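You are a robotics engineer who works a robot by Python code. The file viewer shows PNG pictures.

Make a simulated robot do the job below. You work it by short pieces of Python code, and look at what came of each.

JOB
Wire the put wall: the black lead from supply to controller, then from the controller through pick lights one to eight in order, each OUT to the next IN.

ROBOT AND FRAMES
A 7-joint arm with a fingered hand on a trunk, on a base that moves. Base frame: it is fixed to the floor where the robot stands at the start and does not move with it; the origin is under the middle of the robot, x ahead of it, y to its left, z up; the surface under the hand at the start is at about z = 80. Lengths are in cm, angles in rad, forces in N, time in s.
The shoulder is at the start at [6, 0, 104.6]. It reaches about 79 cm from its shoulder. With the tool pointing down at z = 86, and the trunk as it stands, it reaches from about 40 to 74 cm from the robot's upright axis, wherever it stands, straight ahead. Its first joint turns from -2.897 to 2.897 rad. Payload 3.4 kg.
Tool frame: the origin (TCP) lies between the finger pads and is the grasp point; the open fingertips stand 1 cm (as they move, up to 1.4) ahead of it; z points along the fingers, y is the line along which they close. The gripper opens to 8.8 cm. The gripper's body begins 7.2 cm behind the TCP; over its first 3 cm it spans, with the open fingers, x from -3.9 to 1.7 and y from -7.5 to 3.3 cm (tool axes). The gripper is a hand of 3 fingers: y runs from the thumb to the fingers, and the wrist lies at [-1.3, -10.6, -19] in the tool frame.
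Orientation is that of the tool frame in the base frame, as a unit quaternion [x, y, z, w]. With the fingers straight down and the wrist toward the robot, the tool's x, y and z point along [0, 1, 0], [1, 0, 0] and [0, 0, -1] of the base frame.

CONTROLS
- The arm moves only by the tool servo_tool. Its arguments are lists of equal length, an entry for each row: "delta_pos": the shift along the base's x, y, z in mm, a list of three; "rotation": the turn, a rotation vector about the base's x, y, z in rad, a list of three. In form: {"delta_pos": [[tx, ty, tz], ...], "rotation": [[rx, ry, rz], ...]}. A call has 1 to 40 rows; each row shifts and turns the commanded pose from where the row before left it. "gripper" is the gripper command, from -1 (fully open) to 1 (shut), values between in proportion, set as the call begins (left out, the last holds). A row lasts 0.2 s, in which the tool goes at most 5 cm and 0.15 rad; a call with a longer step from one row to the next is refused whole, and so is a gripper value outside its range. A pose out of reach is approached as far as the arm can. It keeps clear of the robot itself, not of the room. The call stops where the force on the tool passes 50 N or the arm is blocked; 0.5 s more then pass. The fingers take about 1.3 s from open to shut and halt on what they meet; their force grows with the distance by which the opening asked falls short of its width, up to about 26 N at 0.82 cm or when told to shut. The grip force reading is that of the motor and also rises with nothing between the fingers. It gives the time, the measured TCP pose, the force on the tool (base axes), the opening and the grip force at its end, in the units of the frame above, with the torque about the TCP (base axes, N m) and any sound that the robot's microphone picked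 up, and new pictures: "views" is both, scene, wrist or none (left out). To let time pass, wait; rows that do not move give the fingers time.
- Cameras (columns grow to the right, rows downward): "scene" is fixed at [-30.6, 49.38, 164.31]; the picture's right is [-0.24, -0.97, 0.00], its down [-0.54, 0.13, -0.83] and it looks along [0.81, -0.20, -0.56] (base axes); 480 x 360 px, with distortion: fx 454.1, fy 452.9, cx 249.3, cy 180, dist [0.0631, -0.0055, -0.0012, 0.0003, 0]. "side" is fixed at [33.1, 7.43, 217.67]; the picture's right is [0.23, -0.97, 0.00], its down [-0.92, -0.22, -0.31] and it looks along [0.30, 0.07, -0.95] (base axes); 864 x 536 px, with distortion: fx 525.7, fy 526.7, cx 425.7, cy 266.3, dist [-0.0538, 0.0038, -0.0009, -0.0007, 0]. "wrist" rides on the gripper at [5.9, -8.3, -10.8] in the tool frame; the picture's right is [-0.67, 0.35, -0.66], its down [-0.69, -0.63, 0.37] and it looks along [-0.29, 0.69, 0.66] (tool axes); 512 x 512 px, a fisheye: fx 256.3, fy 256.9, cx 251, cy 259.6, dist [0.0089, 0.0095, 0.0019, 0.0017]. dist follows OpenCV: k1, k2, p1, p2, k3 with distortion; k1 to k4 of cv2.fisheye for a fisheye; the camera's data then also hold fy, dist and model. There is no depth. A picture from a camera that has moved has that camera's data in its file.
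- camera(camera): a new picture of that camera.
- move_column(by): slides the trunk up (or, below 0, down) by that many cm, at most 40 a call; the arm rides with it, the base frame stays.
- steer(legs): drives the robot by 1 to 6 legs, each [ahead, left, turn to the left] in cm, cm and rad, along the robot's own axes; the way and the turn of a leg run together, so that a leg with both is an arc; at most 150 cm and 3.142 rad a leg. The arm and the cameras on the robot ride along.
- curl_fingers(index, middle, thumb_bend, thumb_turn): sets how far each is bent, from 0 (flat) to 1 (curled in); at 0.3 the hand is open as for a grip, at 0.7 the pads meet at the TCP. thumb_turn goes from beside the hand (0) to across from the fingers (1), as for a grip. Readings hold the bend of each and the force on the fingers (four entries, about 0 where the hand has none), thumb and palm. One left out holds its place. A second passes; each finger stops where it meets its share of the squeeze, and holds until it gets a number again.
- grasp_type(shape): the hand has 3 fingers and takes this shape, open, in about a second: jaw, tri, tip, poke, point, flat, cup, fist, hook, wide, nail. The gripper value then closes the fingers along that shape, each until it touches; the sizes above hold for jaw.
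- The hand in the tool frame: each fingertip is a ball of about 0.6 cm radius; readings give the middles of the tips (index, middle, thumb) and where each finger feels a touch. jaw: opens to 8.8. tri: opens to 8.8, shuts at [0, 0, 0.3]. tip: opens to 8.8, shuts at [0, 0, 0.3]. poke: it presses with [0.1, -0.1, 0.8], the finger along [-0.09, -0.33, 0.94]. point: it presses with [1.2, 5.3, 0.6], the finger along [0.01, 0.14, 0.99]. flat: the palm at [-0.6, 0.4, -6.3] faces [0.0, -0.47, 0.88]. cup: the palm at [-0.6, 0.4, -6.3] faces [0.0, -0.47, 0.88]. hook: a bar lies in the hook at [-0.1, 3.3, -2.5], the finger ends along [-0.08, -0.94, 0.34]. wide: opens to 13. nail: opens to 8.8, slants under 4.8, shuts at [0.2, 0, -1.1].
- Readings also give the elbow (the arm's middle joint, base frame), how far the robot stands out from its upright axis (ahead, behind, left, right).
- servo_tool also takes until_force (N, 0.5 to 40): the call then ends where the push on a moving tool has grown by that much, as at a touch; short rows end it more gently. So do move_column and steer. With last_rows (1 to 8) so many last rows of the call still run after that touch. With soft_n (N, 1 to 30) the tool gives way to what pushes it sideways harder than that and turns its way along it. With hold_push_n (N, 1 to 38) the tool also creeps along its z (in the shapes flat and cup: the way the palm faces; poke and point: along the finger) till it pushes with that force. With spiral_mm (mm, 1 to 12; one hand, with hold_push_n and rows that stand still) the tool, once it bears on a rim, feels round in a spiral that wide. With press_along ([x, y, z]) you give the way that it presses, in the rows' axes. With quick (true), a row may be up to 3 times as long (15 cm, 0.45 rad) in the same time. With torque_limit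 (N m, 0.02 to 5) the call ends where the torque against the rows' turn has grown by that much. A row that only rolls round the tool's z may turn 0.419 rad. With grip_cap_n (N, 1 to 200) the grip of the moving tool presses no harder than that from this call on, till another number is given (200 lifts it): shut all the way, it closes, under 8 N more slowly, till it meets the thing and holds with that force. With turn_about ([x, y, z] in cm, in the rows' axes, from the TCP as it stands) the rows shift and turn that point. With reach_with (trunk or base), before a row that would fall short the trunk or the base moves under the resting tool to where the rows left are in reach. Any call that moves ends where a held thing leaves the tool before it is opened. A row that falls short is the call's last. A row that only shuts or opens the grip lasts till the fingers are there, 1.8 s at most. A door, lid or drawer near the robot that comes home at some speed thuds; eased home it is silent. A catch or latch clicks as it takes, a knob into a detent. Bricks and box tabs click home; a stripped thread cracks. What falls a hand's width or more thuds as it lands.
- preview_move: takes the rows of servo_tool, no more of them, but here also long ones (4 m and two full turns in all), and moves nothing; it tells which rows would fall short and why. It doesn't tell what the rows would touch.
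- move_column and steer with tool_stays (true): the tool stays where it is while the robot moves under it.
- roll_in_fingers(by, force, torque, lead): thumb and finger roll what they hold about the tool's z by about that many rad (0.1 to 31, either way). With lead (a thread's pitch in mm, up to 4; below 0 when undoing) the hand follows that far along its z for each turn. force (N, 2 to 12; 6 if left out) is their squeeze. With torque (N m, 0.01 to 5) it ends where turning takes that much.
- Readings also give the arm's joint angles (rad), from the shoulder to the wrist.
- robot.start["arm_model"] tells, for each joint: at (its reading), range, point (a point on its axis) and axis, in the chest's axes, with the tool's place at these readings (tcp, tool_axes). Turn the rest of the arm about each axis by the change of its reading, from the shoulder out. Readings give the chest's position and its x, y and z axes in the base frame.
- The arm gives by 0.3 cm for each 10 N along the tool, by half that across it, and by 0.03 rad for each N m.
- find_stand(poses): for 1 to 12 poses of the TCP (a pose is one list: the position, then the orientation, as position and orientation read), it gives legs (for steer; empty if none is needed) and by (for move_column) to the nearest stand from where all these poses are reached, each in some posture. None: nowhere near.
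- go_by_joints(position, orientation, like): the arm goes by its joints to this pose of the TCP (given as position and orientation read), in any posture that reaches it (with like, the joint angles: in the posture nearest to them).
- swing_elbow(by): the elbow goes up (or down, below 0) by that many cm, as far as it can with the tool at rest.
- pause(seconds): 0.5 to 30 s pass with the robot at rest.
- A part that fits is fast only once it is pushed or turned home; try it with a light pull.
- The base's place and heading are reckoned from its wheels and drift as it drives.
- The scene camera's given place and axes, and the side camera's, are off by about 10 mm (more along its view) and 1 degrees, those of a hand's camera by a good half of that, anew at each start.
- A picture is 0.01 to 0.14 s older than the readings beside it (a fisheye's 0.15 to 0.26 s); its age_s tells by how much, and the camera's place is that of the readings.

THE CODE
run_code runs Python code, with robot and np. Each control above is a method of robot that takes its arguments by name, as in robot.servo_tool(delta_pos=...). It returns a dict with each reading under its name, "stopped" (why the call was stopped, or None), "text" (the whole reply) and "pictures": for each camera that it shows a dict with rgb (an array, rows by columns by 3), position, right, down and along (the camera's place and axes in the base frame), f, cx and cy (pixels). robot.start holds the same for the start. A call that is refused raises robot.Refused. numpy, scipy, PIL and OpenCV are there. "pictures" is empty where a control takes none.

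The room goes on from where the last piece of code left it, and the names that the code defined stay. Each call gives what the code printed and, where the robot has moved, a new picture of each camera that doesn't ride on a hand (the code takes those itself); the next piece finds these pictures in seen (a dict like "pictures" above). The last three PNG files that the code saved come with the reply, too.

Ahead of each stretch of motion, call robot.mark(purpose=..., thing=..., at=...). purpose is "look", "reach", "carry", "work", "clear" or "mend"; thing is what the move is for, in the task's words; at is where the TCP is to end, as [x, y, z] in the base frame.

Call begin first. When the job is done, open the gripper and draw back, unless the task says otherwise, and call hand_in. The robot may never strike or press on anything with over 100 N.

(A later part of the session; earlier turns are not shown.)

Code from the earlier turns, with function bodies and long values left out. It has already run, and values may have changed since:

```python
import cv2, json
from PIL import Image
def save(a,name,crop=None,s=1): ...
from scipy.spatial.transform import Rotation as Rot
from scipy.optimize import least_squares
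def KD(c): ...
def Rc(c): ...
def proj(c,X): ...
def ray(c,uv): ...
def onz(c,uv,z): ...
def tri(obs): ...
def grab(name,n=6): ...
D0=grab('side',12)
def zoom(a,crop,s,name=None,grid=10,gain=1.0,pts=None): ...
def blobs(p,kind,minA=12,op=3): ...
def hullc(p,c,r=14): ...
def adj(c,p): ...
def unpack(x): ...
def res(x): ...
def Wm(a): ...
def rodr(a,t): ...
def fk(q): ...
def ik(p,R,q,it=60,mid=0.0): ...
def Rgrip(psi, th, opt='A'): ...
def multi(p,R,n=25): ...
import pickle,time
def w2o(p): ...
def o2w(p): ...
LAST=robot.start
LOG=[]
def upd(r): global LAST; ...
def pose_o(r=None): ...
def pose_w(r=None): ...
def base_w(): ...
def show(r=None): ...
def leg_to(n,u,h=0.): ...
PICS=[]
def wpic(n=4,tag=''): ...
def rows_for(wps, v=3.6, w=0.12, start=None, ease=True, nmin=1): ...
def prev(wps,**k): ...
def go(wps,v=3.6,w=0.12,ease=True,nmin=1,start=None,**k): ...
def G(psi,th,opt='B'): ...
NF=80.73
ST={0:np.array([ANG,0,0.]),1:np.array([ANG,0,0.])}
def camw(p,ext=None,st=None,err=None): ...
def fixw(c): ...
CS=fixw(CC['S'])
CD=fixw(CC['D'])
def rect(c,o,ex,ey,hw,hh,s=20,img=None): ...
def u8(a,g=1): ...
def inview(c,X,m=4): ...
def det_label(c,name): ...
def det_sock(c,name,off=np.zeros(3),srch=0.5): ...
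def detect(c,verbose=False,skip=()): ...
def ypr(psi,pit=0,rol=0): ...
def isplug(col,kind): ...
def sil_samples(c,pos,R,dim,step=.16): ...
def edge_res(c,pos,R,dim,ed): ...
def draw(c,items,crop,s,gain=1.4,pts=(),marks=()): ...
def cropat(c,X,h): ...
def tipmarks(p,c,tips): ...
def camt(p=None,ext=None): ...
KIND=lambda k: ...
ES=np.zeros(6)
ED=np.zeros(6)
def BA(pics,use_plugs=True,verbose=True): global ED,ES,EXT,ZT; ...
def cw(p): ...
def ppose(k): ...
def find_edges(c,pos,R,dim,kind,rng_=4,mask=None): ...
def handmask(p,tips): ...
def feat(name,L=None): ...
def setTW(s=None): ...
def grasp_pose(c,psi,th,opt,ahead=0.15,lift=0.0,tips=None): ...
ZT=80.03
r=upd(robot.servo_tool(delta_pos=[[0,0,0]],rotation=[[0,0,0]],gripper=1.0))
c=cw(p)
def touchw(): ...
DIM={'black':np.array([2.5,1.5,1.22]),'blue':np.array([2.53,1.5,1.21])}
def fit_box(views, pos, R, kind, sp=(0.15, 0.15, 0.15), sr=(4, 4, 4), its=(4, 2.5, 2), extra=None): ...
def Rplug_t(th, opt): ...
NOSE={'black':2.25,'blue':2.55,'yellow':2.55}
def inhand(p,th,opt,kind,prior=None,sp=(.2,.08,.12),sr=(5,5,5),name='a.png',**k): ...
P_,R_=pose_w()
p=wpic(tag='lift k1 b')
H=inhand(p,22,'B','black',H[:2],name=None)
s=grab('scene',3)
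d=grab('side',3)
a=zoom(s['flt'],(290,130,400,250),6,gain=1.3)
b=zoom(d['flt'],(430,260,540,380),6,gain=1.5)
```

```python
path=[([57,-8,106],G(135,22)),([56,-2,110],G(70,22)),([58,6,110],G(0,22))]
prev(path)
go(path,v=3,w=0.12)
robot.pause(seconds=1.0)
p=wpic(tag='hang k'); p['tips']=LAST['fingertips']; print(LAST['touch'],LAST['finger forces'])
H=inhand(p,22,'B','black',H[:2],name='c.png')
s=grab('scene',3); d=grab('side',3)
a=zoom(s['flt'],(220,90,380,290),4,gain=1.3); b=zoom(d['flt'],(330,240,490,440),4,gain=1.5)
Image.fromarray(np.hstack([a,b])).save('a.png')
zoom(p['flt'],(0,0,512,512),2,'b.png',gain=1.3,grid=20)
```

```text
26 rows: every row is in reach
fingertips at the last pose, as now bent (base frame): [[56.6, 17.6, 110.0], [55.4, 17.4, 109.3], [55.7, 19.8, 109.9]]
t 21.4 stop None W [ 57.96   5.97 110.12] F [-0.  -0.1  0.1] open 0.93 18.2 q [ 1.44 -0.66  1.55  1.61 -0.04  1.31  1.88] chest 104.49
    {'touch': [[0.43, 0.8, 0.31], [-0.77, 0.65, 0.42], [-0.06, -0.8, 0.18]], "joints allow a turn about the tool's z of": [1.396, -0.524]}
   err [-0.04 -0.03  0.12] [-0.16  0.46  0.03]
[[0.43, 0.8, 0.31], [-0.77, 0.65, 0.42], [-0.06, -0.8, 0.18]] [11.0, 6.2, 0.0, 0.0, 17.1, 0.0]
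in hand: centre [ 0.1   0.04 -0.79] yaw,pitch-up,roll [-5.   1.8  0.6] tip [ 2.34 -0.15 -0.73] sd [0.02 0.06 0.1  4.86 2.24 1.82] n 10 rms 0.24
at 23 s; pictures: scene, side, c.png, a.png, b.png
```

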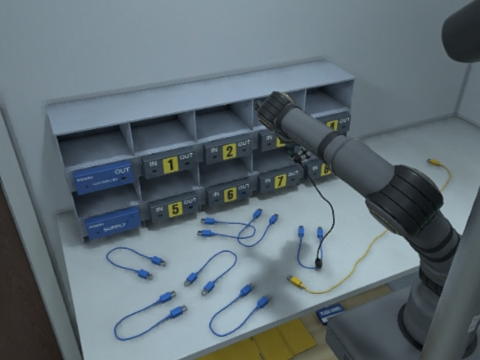

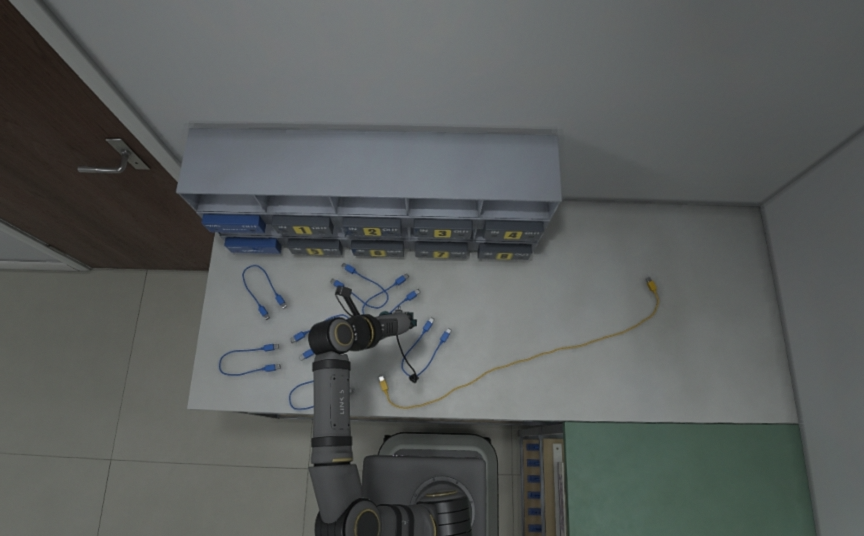

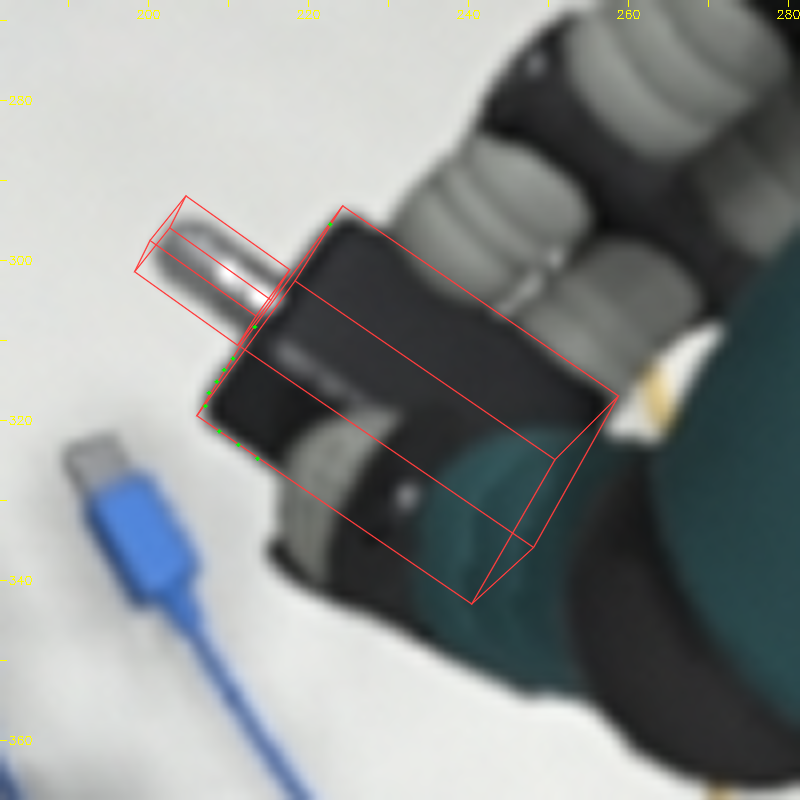

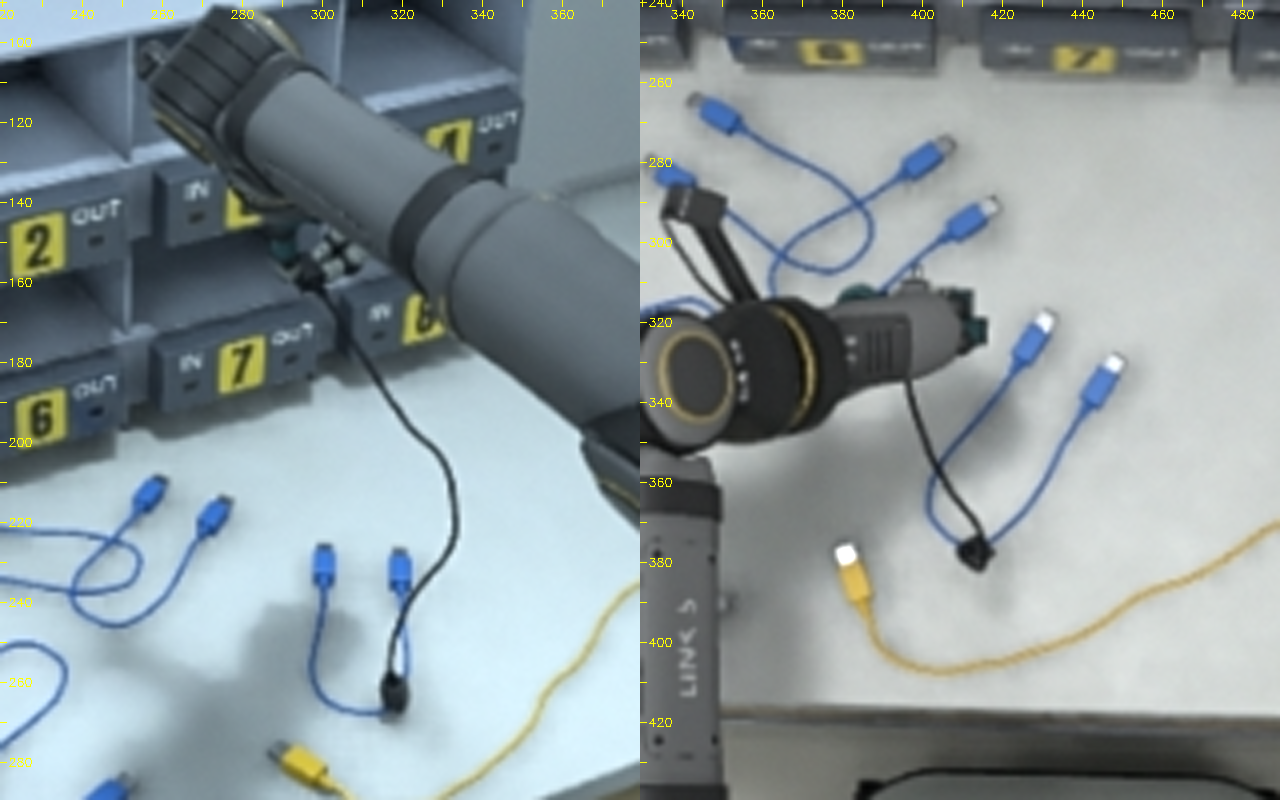

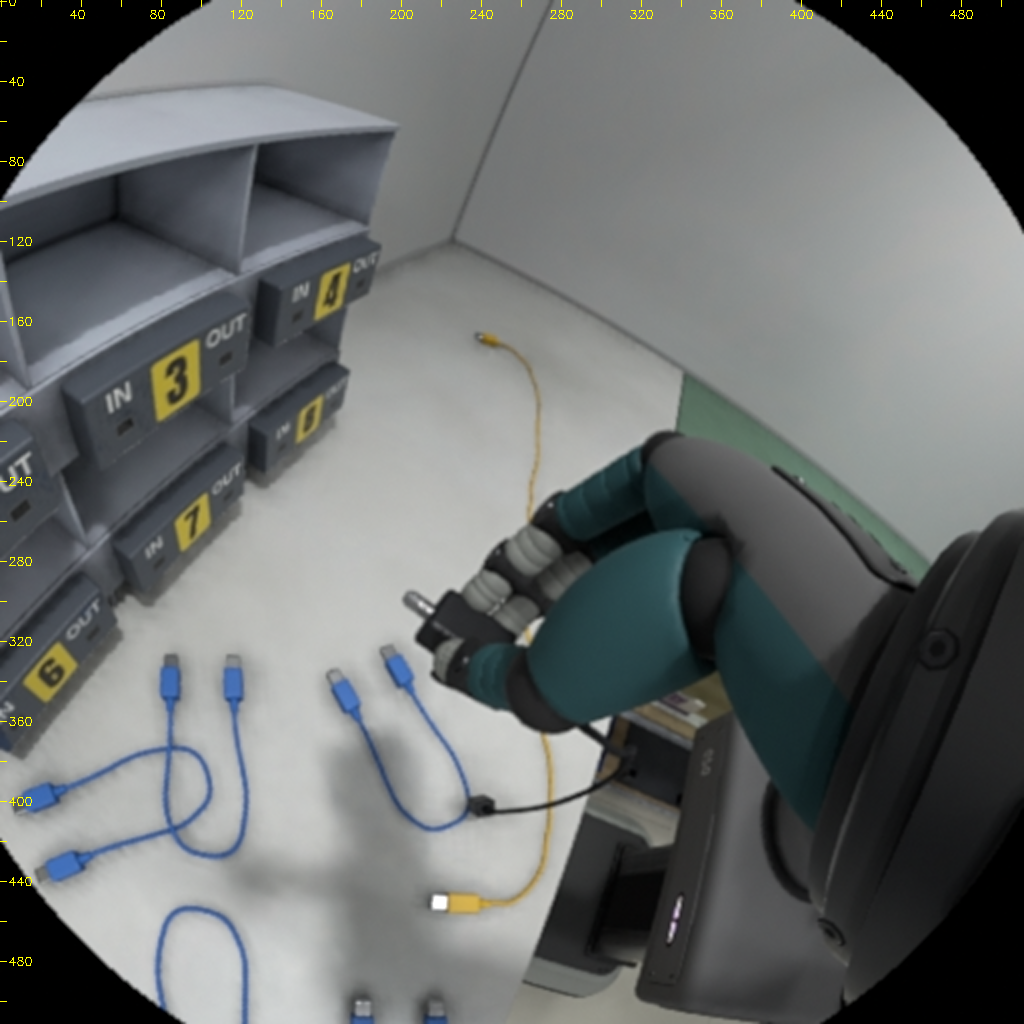

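```python
import os
print(os.cpu_count())
def fs(name,n=3):
    g=grab(name,n); c=adj(CS if name=='scene' else CD,ES if name=='scene' else ED); c['flt']=g['flt']; c['rgb']=g['rgb']; return c
cs,cd=fs('scene'),fs('side'); p=PICS[-1]; p['obs']=detect(camw(p)); print(list(p['obs']))
c=camw(p)
print('plug',tri([(cs,(317.8,262.3)),(cd,(413.2,377.6)),(c,(240.3,402.3))]))
print('held',pose_w()[0]+pose_w()[1]@H[0])
# cord by epipolar match
def darkpts(c,crop,thr):
    x0,y0,x1,y1=crop; a=c['flt'][y0:y1,x0:x1]; m=(a.max(2)<thr); ys,xs=np.nonzero(m); return np.c_[xs+x0,ys+y0]
cordS=[(301,163),(306,173),(313,185),(321,196),(329,204),(332.5,213),(333,222),(329,230),(322.5,238),(319,247),(317.3,256),(317.8,262)]
cordD=np.array([(395,327),(396,336),(399,347),(404,358),(410,366),(414,372),(414.5,376),(413.2,378)],float)
dd=np.concatenate([np.linspace(cordD[i],cordD[i+1],20) for i in range(len(cordD)-1)])
for q in cordS:
    rs=[tri([(cs,q),(cd,e)]) for e in dd]; b=min(rs,key=lambda t:t[1][0]); print(q,b[0].round(1),np.round(b[1],1),proj(c,b[0])[0].round(0))
# rest shapes
for nm,pts in {'k':[(468.5,335),(470,318),(472,302),(475,291),(479,287),(484,286),(490,287.5),(495,292),(496.3,298),(494,312),(490.5,328),(488.5,338)],
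 'c':[(424.5,330.5),(416,342),(408,352),(403.5,360),(402.3,366),(405,373),(413,376.7),(420,374),(427,365),(435,351),(441.5,341)]}.items():
    X=onz(adj(CD,ED),pts,80.5); print(nm,np.linalg.norm(np.diff(X,axis=0),axis=1).sum()); print(X[:,:2].round(1).tolist())
print('shelf',tri([(cs,(57,135)),(cd,(176.5,191.5))]),tri([(cs,(354,79)),(cd,(561.5,200))]))
```

```text
2
['L3', 'L4', 'L6', 'L7', 'O2', 'I3', 'O3', 'I4', 'I6', 'O6', 'I7']
plug (array([48.446,  3.163, 82.137]), [0.21290324800188865, 0.27127239624843963, 0.3541737971459323])
held [ 58.055   6.01  109.325]
(301, 163) [ 55.1   6.5 109.5] [0. 0.] [275. 346.]
(306, 173) [ 53.2   6.1 107.8] [0.1 0.1] [289. 362.]
(313, 185) [ 51.1   5.3 105.4] [0.1 0.1] [300. 373.]
(321, 196) [ 49.3   4.1 103.1] [0.1 0.1] [306. 375.]
(329, 204) [ 47.7   2.7 101.4] [0. 0.] [314. 374.]
(332.5, 213) [46.2  2.6 99.8] [0.3 0.3] [317. 383.]
(333, 222) [46.3  2.5 97.1] [1.7 1.7] [303. 386.]
(329, 230) [46.7  2.7 94.3] [0.8 0.8] [287. 391.]
(322.5, 238) [48.4  2.7 90.3] [0. 0.] [262. 392.]
(319, 247) [49.2  2.9 86.7] [0. 0.] [247. 395.]
(317.3, 256) [49.4  2.9 83.5] [0. 0.] [239. 398.]
(317.8, 262) [48.9  2.9 81.7] [0. 0.] [237. 400.]
k 31.829222867927914
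[[60.1, -11.1], [64.7, -11.5], [69.2, -12.0], [72.3, -12.8], [73.5, -13.9], [73.8, -15.3], [73.4, -16.9], [72.1, -18.3], [70.5, -18.6], [66.5, -17.9], [62.1, -17.0], [59.4, -16.4]]
c 27.70080642585442
[[61.0, 0.6], [57.9, 2.8], [55.2, 4.8], [53.1, 5.9], [51.5, 6.2], [49.7, 5.4], [48.8, 3.3], [49.5, 1.5], [51.9, -0.3], [55.6, -2.3], [58.3, -3.9]]
shelf (array([ 83.597,  56.09 , 114.097]), [1.6645183198970712, 1.700218096156702]) (array([ 84.184, -29.082, 113.486]), [0.42951846003175115, 0.5786588571807667])
at 23 s; pictures: none, as the robot has not moved
```

```python
def handmask(p,tips,far=True):
    ct=camt(p); cs_=[]
    for j,t in enumerate(tips):
        t=np.array(t,float)
        if j<2:
            if far: prof=((0,.62),(.5,.7),(1,.8),(1.6,.9),(2.3,1.),(3,1.1)); pad=2
            else: prof=((0,.55),) if j==0 else (); pad=0
            dirv=np.array([0,.5,-.86])
        else: prof=((-.1,.66),(.5,.7),(1,.8),(1.6,.9),(2.3,1.),(3,1.1),(4,1.3),(5,1.5)); dirv=np.array([0,-.6,-.8]); pad=2; t=t+[0,-.15,.1]
        for s,r in prof:
            X=t+dirv*s; cs_.append((proj(ct,X)[0],ct['f']*r/np.linalg.norm(X-ct['position'])+pad))
    C=np.array([a for a,b in cs_]); Rr=np.array([b for a,b in cs_])
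    return lambda q:bool((np.linalg.norm(C-q,axis=1)<Rr).any())
def inhand(p,th,opt,kind,prior=None,sp=(.2,.08,.12),sr=(5,5,5),name='a.png',s=8,**k):
    ct=camt(p); Rn=Rplug_t(th,opt)
    pos,R=prior if prior is not None else (Rn@np.array([.15,0,-.78])+[0,-.03,0],Rn)
    a,b,eds,x,sd,rms=fit_box([(ct,handmask(p,p['tips'],False))],pos,R,kind,sp,sr,**k)
    e=Rot.from_matrix(Rn.T@b).as_euler('ZYX',degrees=True)
    print('in hand: centre',(Rn.T@a).round(2),'yaw,pitch-up,roll',np.round([e[0],-e[1],e[2]],1),'tip',(Rn.T@(a+b[:,0]*NOSE[kind])).round(2),'sd',sd.round(2),'n',len(eds[0][0]),'rms',round(rms,2))
    it=[(a,b,DIM[kind]),(a+b[:,0]*(1.3+NOSE[kind])/2,b,[NOSE[kind]-1.3]+([.5,.5] if kind=='black' else [1.17,.8]))]
    im=draw(ct,it,cropat(ct,a,42),s,pts=eds[0][1],gain=1.5)
    if name: Image.fromarray(im).save(name)
    return a,b,im
ims=[];ims2=[]
for p in [q for q in PICS if q['tag'] in('grip k1','lift k1 b','hang k')]:
    h=inhand(p,22,'B','black',name=None,s=6); ims.append(h[2]); ims2.append(zoom(p['flt'],(190,272,274,356),6,gain=2.6))
Image.fromarray(np.vstack([np.hstack(ims),np.hstack(ims2)])).save('a.png')
```

```text
in hand: centre [ 0.08  0.1  -0.87] yaw,pitch-up,roll [-0.6 -0.9  0.6] tip [ 2.33  0.08 -0.9 ] sd [0.02 0.05 0.08 4.31 2.45 1.7 ] n 13 rms 0.32
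in hand: centre [ 0.14  0.07 -0.76] yaw,pitch-up,roll [-2.8  1.8  1. ] tip [ 2.39 -0.04 -0.69] sd [0.02 0.05 0.08 4.45 2.35 1.53] n 17 rms 0.35
in hand: centre [ 0.1   0.05 -0.79] yaw,pitch-up,roll [-5.5  2.4  0.5] tip [ 2.33 -0.16 -0.7 ] sd [0.02 0.05 0.07 4.22 2.02 1.35] n 19 rms 0.34
at 23 s; pictures: a.png
```

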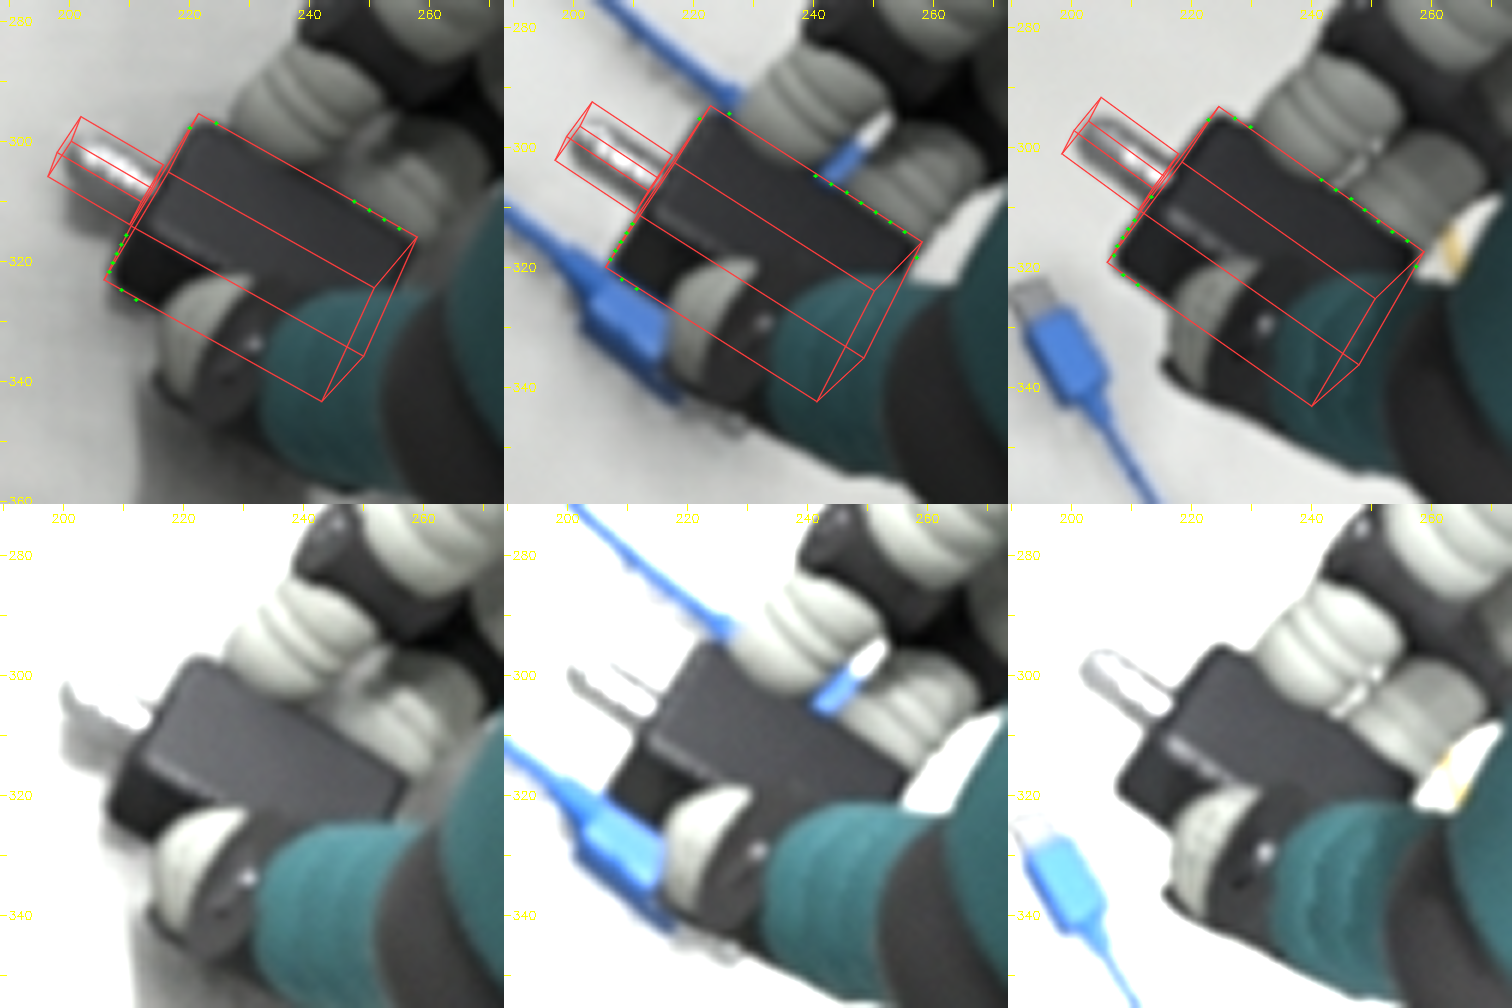

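```python
for r in LOG[-5:]: print(r['t'],r['fingertips'],r.get('touch'),r['bend'])
print(o2w(LAST['elbow']))
def top(c,n0=36,n1=86,u0=-66,u1=64,s=12,z=80.6,gain=1.4,name='a.png',step=5):
    im=u8(rect(c,[(n0+n1)/2,(u0+u1)/2,z],[0,-1,0],[-1,0,0],(u1-u0)/2,(n1-n0)/2,s)[0],gain); ov=im.copy()
    for u in range(int(np.ceil(u0/step))*step,int(u1),step):
        x=int((u1-u)*s); cv2.line(ov,(x,0),(x,im.shape[0]),(255,255,255),1)
    for n in range(int(np.ceil(n0/step))*step,int(n1),step):
        y=int((n1-n)*s); cv2.line(ov,(0,y),(im.shape[1],y),(255,255,255),1)
    im=cv2.addWeighted(im,.75,ov,.25,0)
    for u in range(int(np.ceil(u0/step))*step,int(u1),step): cv2.putText(im,str(u),(int((u1-u)*s)-8,im.shape[0]-4),0,.4,(255,0,0),1)
    for n in range(int(np.ceil(n0/step))*step,int(n1),step): cv2.putText(im,str(n),(2,int((n1-n)*s)+4),0,.4,(255,0,0),1)
    if name: Image.fromarray(im).save(name)
    return im
CD0=adj(CD,ED); CD0['flt']=D0['flt']
top(CD0,u0=-26,u1=66,s=17);
```

```text
7.4 [[0.5, 2.34, 0.32], [-0.91, 2.34, 0.45], [-0.02, -2.45, 0.29]] None [0.55, 0.54, 0.55, 1.0]
9.3 [[0.5, 2.34, 0.32], [-0.93, 2.28, 0.3], [-0.02, -2.45, 0.29]] [None, [-1.28, 2.24, 1.02], None] [0.55, 0.54, 0.55, 1.0]
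10.9 [[0.51, 1.01, 0.35], [-0.9, 1.12, 0.27], [0.01, -1.19, 0.17]] [[0.51, 0.83, 0.28], [-0.91, 0.66, 0.36], [0.01, -0.78, 0.28]] [0.66, 0.66, 0.64, 1.0]
13.0 [[0.51, 1.01, 0.35], [-0.94, 1.0, 0.36], [0.06, -1.24, 0.2]] [[0.66, 0.85, 0.31], [-0.9, 0.73, 0.36], [0.13, -0.91, 0.2]] [0.66, 0.66, 0.64, 1.0]
21.4 [[0.31, 1.11, 0.25], [-0.92, 1.01, 0.34], [0.06, -1.24, 0.2]] [[0.43, 0.8, 0.31], [-0.77, 0.65, 0.42], [-0.06, -0.8, 0.18]] [0.66, 0.68, 0.65, 1.0]
[ 19.038  11.637 125.08 ]
at 23 s; pictures: a.png
```

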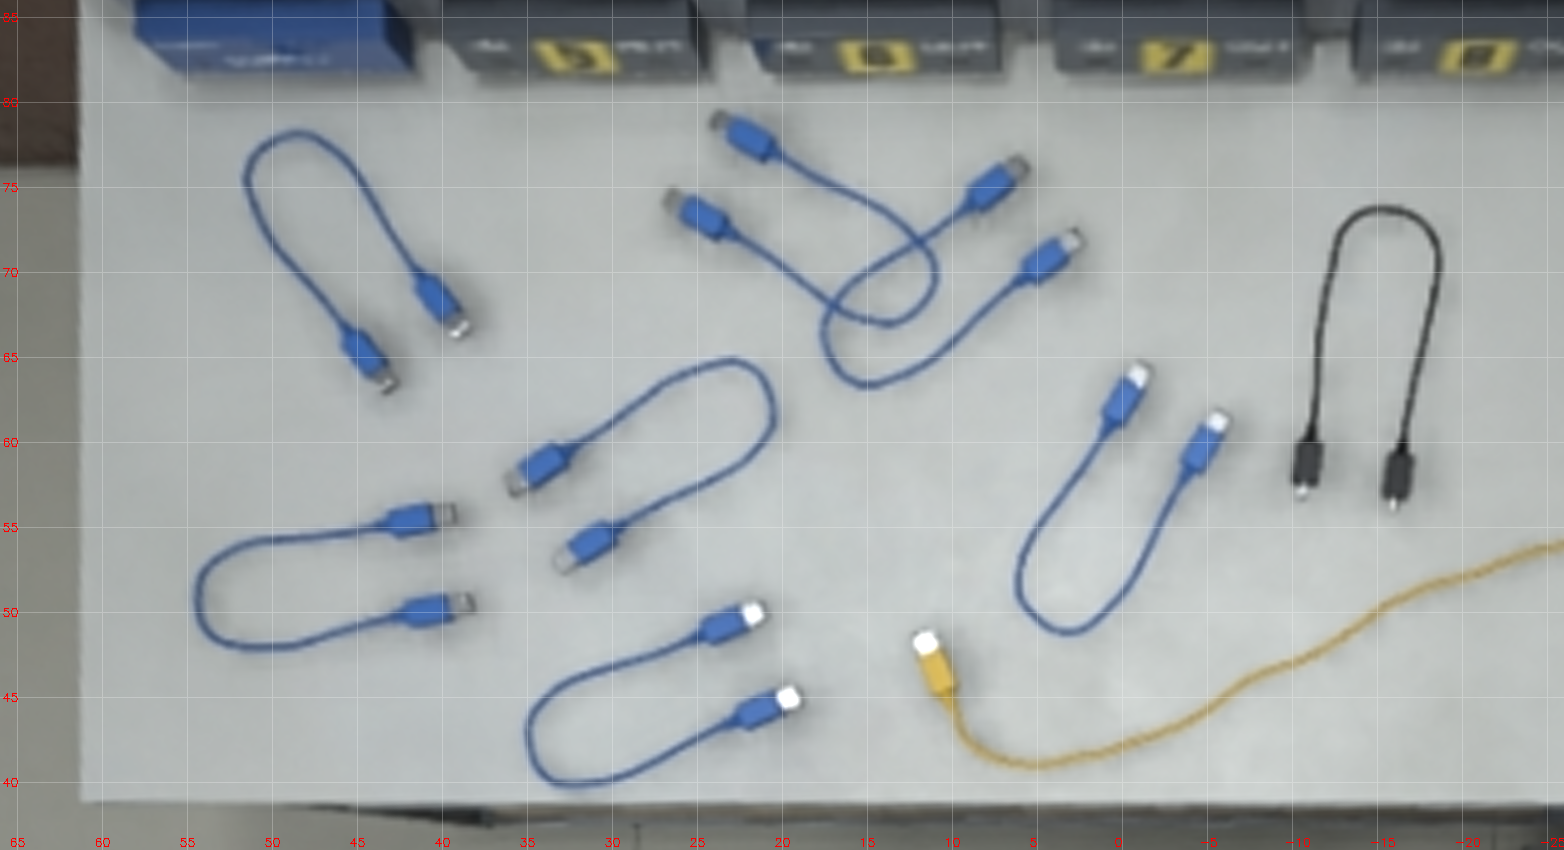

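```python
from scipy.interpolate import splprep,splev
def skew(v):
    S=np.zeros(v.shape[:-1]+(3,3)); S[...,0,1]=-v[...,2];S[...,0,2]=v[...,1];S[...,1,0]=v[...,2];S[...,1,2]=-v[...,0];S[...,2,0]=-v[...,1];S[...,2,1]=v[...,0]; return S
def expm(v):
    t=np.linalg.norm(v,axis=-1)[...,None,None]+1e-12; K=skew(v); return np.eye(3)+np.sin(t)/t*K+(1-np.cos(t))/t**2*K@K
def logm(R):
    v=np.stack([R[...,2,1]-R[...,1,2],R[...,0,2]-R[...,2,0],R[...,1,0]-R[...,0,1]],-1)/2
    s=np.linalg.norm(v,axis=-1)+1e-12; c=(np.trace(R,axis1=-2,axis2=-1)-1)/2
    return v*(np.arctan2(s,c)/s)[...,None]
class Rod:
    # frames: x along the cord from the held plug to the free plug's tip, z up at rest
    def __init__(s,pts,psi0,psi1,N=14,EI=20,GJ=1,rho=.02,al=1,mu=.6,nose='blue'):
        pts=np.array(pts,float)[:,:2]; tck,u=splprep(pts.T,s=0.02,k=3); q=np.array(splev(np.linspace(0,1,400),tck)).T
        L=np.r_[0,np.cumsum(np.linalg.norm(np.diff(q,axis=0),axis=1))]; nd=np.c_[np.interp(np.linspace(0,L[-1],N+1),L,q[:,0]),np.interp(np.linspace(0,L[-1],N+1),L,q[:,1])]
        d=np.diff(nd,axis=0); s.l=np.r_[np.linalg.norm(d,axis=1),1.3]; a=np.unwrap(np.r_[np.radians(psi0)+np.pi,np.arctan2(d[:,1],d[:,0]),np.radians(psi1)])
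        s.Q0=expm(np.c_[np.zeros((N+1,2)),np.diff(a)*al]); s.N=N; s.R=expm(np.c_[np.zeros((N+1,2)),a[1:]])
        s.k=EI/s.l[0]*np.array([GJ,1,1.]); s.w=np.r_[np.full(N,rho*s.l[0]),1.]; s.mu=mu
        s.cp=[(i,np.array([s.l[i],0,0]),.18) for i in range(N)]+[(N,np.array([x,.8*a_,.65*b]),0) for x in(0,2.6) for a_ in(-1,1) for b in(-1,1)]
        s.cp+=[(N,np.array([3.85,.5*a_,.33*b]),0) for a_ in(-1,1) for b in(-1,1)] if nose=='blue' else [(N,np.array([3.4,0,0]),.25)]
        s.ci=np.array([c[0] for c in s.cp]); s.cl=np.array([c[1] for c in s.cp]); s.cr=np.array([c[2] for c in s.cp]); s.Nf=np.zeros(len(s.cp)); s.Xp=None; s.zt=ZT
    def geom(s,R):
        nd=s.p0+np.vstack([np.zeros(3),np.cumsum(R[:,:,0]*s.l[:,None],0)])
        return nd,nd[s.ci]+np.einsum('nij,nj->ni',R[s.ci],s.cl)
    def energy(s,R,grad=False):
        N=s.N; nd,X=s.geom(R); Rp=np.concatenate([s.R0[None],R[:-1]]); B=Rp@s.Q0
        k=logm(B.transpose(0,2,1)@R); E=.5*(k*k*s.k).sum()
        cz=np.r_[(nd[:N,2]+nd[1:N+1,2])/2,nd[-1,2]]; E+=(s.w*cz).sum()
        KC=30.; pen=np.maximum(0,s.zt+s.cr-X[:,2]); E+=.5*KC*(pen**2).sum()
        penw=np.maximum(0,X[:,0]-NF+s.cr)*(((X[:,2]>82.8)&(X[:,2]<89))|((X[:,2]>97.8))); E+=.5*KC*(penw**2).sum()
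        dx=(X-s.Xp)[:,:2]; dn=np.sqrt((dx**2).sum(1)+.01**2); E+=(s.mu*s.Nf*dn).sum()
        if not grad: return E
        F=np.c_[dx*(s.mu*s.Nf/dn)[:,None],-KC*pen]; F[:,0]+=KC*penw
        Kc=np.zeros((len(X),3)); Kc[:,0]=Kc[:,1]=s.mu*s.Nf/dn; Kc[:,2]=KC*(pen>0); Kc[:,0]+=KC*(penw>0)
        t=R[:,:,0]*s.l[:,None]; idx=np.arange(N+1)
        arm=np.where((idx[None,:]<s.ci[:,None])[...,None],t[None],0.); arm[np.arange(len(X)),s.ci]=X-nd[s.ci]
        J=-skew(arm); Jm=J.transpose(0,2,1,3).reshape(len(X)*3,-1); g=Jm.T@F.ravel(); Hh=Jm.T@(Jm*Kc.ravel()[:,None])
        wb=np.cumsum(s.w[::-1])[::-1]-np.r_[s.w[:N]/2,0]; g+=np.cross(t*wb[:,None],[0,0,1.]).ravel()
        m=k*s.k; Ji=np.eye(3)-.5*skew(k)+skew(k)@skew(k)/12; A=Ji@B.transpose(0,2,1); tau=np.einsum('nij,ni->nj',A,m); Hk=A.transpose(0,2,1)@(A*s.k[None,:,None])
        g=g.reshape(-1,3)+tau; g[:-1]-=tau[1:]
        H4=Hh.reshape(N+1,3,N+1,3); H4[idx,:,idx,:]+=Hk+np.eye(3)*(s.l*wb*.5)[:,None,None]; H4[idx[:-1],:,idx[:-1],:]+=Hk[1:]; H4[idx[:-1],:,idx[1:],:]-=Hk[1:]; H4[idx[1:],:,idx[:-1],:]-=Hk[1:]
        return E,g.ravel(),Hh,KC*pen
    def step(s,c,Rp,its=40,outer=2):
        # c, Rp: centre and axes (x to the tip) of the held plug
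        s.R0=Rp@np.diag([-1,-1,1.]); s.p0=np.array(c,float)-1.3*Rp[:,0]
        if s.Xp is None: s.Xp=s.geom(s.R)[1]
        for o in range(outer):
            for it in range(its):
                E,g,Hh,Nf=s.energy(s.R,True); d=-np.linalg.solve(Hh+1e-3*np.eye(len(g)),g); a=min(1,.3/np.abs(d).max())
                for _ in range(12):
                    Rn=expm(a*d.reshape(-1,3))@s.R
                    if s.energy(Rn)<E: break
                    a*=.5
                else: break
                s.R=Rn
                if np.abs(a*d).max()<2e-4: break
            s.Nf=.5*s.Nf+.5*np.minimum(s.energy(s.R,True)[3],1.5)
        s.nd,s.Xp=s.geom(s.R); return s.nd
    def free(s):
        R=s.R[-1]; e=Rot.from_matrix(R).as_euler('ZYX',degrees=True); return s.nd[-1],np.array([e[0],-e[1],e[2]])
    def path(s,way,ds=.8,verbose=True):
        # way: list of (centre, psi)
        for (a,pa),(b,pb) in zip(way[:-1],way[1:]):
            a=np.array(a,float); b=np.array(b,float); n=int(max(np.linalg.norm(b-a)/ds,abs(pb-pa)/5))+1
            for t in np.linspace(0,1,n+1)[1:]: s.step(a+(b-a)*t,ypr(np.radians(pa+(pb-pa)*t)))
            if verbose: f=s.free(); print('  held',b,pb,'free',f[0].round(1),'ypr',f[1].round(0),'N',s.Nf[s.N:].sum().round(2))
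KREST=[[60.1,-11.1],[64.7,-11.5],[69.2,-12.0],[72.3,-12.8],[73.5,-13.9],[73.8,-15.3],[73.4,-16.9],[72.1,-18.3],[70.5,-18.6],[66.5,-17.9],[62.1,-17.0],[59.4,-16.4]]
hang=np.array([[55.1,6.5,109.5],[53.2,6.1,107.8],[51.1,5.3,105.4],[49.3,4.1,103.1],[47.7,2.7,101.4],[46.2,2.6,99.8],[48.4,2.7,90.3],[49.2,2.9,86.7]])
def dist_poly(P_,nd):
    a=nd[:-1]; d=nd[1:]-a; t=np.clip(((P_[:,None]-a)*d).sum(-1)/(d*d).sum(-1),0,1); return np.linalg.norm(a+t[...,None]*d-P_[:,None],axis=-1).min(1)
t0=time.time()
for EI in (6,12,25):
  for GJ in (.7,):
    rd=Rod(KREST,172,172,EI=EI,GJ=GJ,rho=.02,nose='black'); 
    rd.path([((58.8,-10.9,80.7),172),((58,-9.8,94.2),160)],ds=1.5)
    rd.zt=60; rd.path([((58,-9.8,94.2),160),((58,6,109.3),-3)],ds=3)
    print(EI,GJ,dist_poly(hang,rd.nd).round(1),time.time()-t0); print(rd.nd.round(1).T)
```

```text
held [58.  -9.8 94.2] 160 free [ 58.  -16.1  80.7] ypr [172.   0.  -0.] N 1.1
  held [ 58.    6.  109.3] -3 free [55.   6.3 76.7] ypr [-88. -88.  90.] N 0.0
6 0.7 [1.6 2.4 4.2 6.  8.  9.3 7.  6.5] 5.662627220153809
[[ 56.7  55.6  55.2  55.   55.   55.   55.   55.   55.   55.   55.   55.   55.   55.   55.   55. ]
 [  6.1   6.    6.    6.    5.8   5.3   5.    4.9   5.    5.3   5.8   6.2   6.3   6.3   6.3   6.3]
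 [109.3 107.3 105.1 102.8 100.5  98.3  96.   93.8  91.6  89.3  87.1  84.9  82.6  80.3  78.   76.7]]
  held [58.  -9.8 94.2] 160 free [ 58.  -16.1  80.7] ypr [173.  -0.  -0.] N 1.09
  held [ 58.    6.  109.3] -3 free [53.9  6.6 77.4] ypr [-98. -89.  90.] N 0.0
12 0.7 [1.4 2.  3.4 5.1 6.8 7.9 5.6 5.4] 11.424511194229126
[[ 56.7  55.2  54.5  54.1  53.9  53.8  53.6  53.6  53.6  53.7  53.8  53.9  53.9  53.9  53.9  53.9]
 [  6.1   6.    6.    5.8   5.4   4.7   4.2   4.    4.3   4.8   5.5   6.1   6.4   6.5   6.6   6.6]
 [109.3 107.6 105.4 103.2 100.9  98.7  96.6  94.3  92.1  89.9  87.8  85.6  83.3  81.   78.7  77.4]]
  held [58.  -9.8 94.2] 160 free [ 57.8 -15.8  80.7] ypr [-174.   -3.   -1.] N 1.0
  held [ 58.    6.  109.3] -3 free [52.6  7.3 79.1] ypr [ 62. -87. -81.] N 0.0
25 0.7 [1.2 1.3 2.2 3.2 4.3 5.1 3.1 4.1] 17.39018988609314
[[ 56.7  54.9  53.6  52.8  52.1  51.4  50.8  50.5  50.5  50.8  51.4  51.9  52.2  52.4  52.6  52.6]
 [  6.1   6.    5.9   5.6   5.    4.1   3.4   3.3   3.7   4.4   5.4   6.2   6.6   6.9   7.2   7.3]
 [109.3 107.9 106.  103.9 101.8  99.8  97.7  95.5  93.3  91.2  89.2  87.2  84.9  82.7  80.4  79.1]]
at 23 s; pictures: none, as the robot has not moved
```

```python
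os.environ['OMP_NUM_THREADS']='1'
try:
    from threadpoolctl import threadpool_limits; threadpool_limits(1)
except Exception as e: print(e)
Rprev=[None]
def hangfit(x,ret=False):
    rd=Rod(KREST,172,172,EI=np.exp(x[0]),GJ=np.exp(x[1]),rho=np.exp(x[2]),al=x[3],nose='black'); rd.zt=0
    if Rprev[0] is None: rd.R=ypr(np.radians(-175))@rd.R
    else: rd.R=Rprev[0]
    rd.step((58.05,6,109.3),ypr(np.radians(-3),np.radians(3)),its=150,outer=2); Rprev[0]=rd.R
    r=np.r_[dist_poly(hang,rd.nd)/.4,(rd.nd[-1]-[48.45,3.16,82.14])/.3,(x[1]+.3)/.7,(x[2]+4)/1,(x[3]-1)/.3]
    return rd if ret else r
t0=time.time()
s_=least_squares(lambda x:hangfit(x),[np.log(60),-.3,-4,1],diff_step=2e-2,max_nfev=14)
print(np.exp(s_.x[:3]),s_.x[3],s_.fun.round(1),time.time()-t0); rd=hangfit(s_.x,True); print(rd.nd.round(1).T,rd.free())
RP=dict(EI=np.exp(s_.x[0]),GJ=np.exp(s_.x[1]),rho=np.exp(s_.x[2]),al=s_.x[3])
def drawrod(c,rd,crop,s=4):
    b=draw(c,[(rd.nd[-1],rd.R[-1],DIM['blue'])],np.array(crop),s); uv=(proj(c,rd.nd)-crop[:2]+.5)*s-.5
    cv2.polylines(b,[np.round(uv*8).astype(np.int32)],False,(255,0,255),1,cv2.LINE_AA,3); return b
Image.fromarray(np.hstack([drawrod(cs,rd,(260,140,370,290),5),drawrod(cd,rd,(360,280,470,430),5),drawrod(camw(PICS[-1]),rd,(220,300,330,450),5)])).save('a.png')
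```

```text
No module named 'threadpoolctl'
[38.271  0.42   0.001] 0.7410169823948092 [ 2.6  1.6  1.7  3.1  5.7  6.2  8.9  9.9  6.8 13.8 -3.8 -0.8 -2.8 -0.9] 6.005640983581543
[[ 56.8  54.7  52.9  51.4  50.1  48.7  47.5  46.9  46.8  47.3  48.2  49.   49.6  50.   50.4  50.5]
 [  6.1   6.    6.    5.8   5.4   4.9   4.7   4.9   5.2   5.7   6.2   6.6   6.9   7.    7.2   7.3]
 [109.2 108.3 106.8 105.1 103.3 101.5  99.6  97.5  95.3  93.1  91.1  89.   86.8  84.5  82.3  81. ]] (array([50.501,  7.31 , 81.005]), array([ 30.534, -83.268, -74.231]))
at 23 s; pictures: a.png
```

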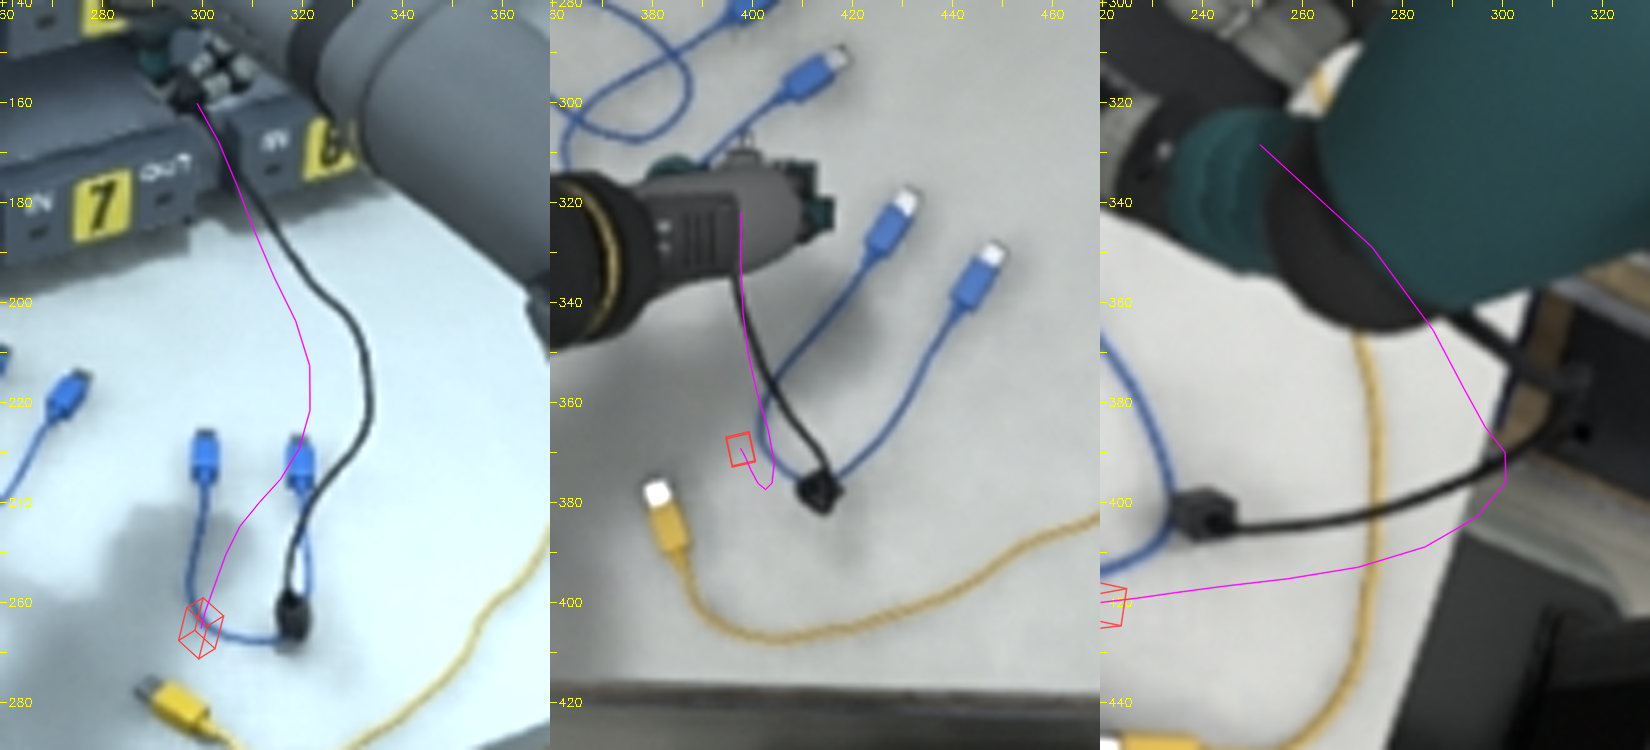

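```python
robot.mark(purpose='carry',thing='black lead',at=w2o([79.3,52.3,86]).tolist())
go([([58,5.5,113.5],None),([62,3,115],None)],v=2.5)
lg=leg_to(12.6,51); print(lg)
r=upd(robot.steer(legs=[lg])); show(); print(base_w(),r.get('touch'),r['finger forces'])
STAND=2; ST[2]=ST[1].copy()
time.sleep(1.0)
p=wpic(tag='stand2'); p['tips']=LAST['fingertips']
cs,cd=fs('scene'),fs('side')
zoom(p['flt'],(0,0,512,512),2,'b.png',gain=1.3,grid=20)
H=inhand(p,22,'B','black',H[:2],name='c.png')
print(robot.camera(camera='side')['text'])
```

```text
t 24.3 stop None W [ 61.87   3.1  114.9 ] F [-0.1 -0.3 -1. ] open 0.93 18.7 q [ 1.72 -0.64  1.63  1.36 -0.02  1.4   1.74] chest 104.49
    {'touch': [[0.25, 0.8, 0.27], [-0.91, 0.76, 0.28], [-0.22, -0.79, 0.23]], "joints allow a turn about the tool's z of": [0.698, -4.014]}
   err [-0.13  0.1  -0.1 ] [0. 0. 0.]
[0.5870629948652103, 55.23260509384044, 0.0009473655962041749]
t 28.0 stop None W [ 62.67  58.41 114.88] F [-0.9  0.6 -0.2] open 0.93 17.8 q [ 1.72 -0.64  1.63  1.36 -0.02  1.4   1.74] chest 104.54
    {'touch': [[0.24, 0.78, 0.26], [-0.99, 0.84, 0.33], [-0.11, -0.83, 0.18]]}
(np.float64(12.026856608297308), np.float64(51.29423159645098), np.float64(-0.0009473655962041749)) [[0.24, 0.78, 0.26], [-0.99, 0.84, 0.33], [-0.11, -0.83, 0.18]] [11.1, 6.1, 0.0, 0.1, 17.2, 0.1]
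in hand: centre [ 0.01  0.07 -0.77] yaw,pitch-up,roll [-4.8  1.2  0.4] tip [ 2.25 -0.12 -0.72] sd [0.02 0.05 0.08 4.16 2.23 1.51] n 18 rms 0.5
taken
at 31 s; pictures: scene, side, b.png, c.png
```

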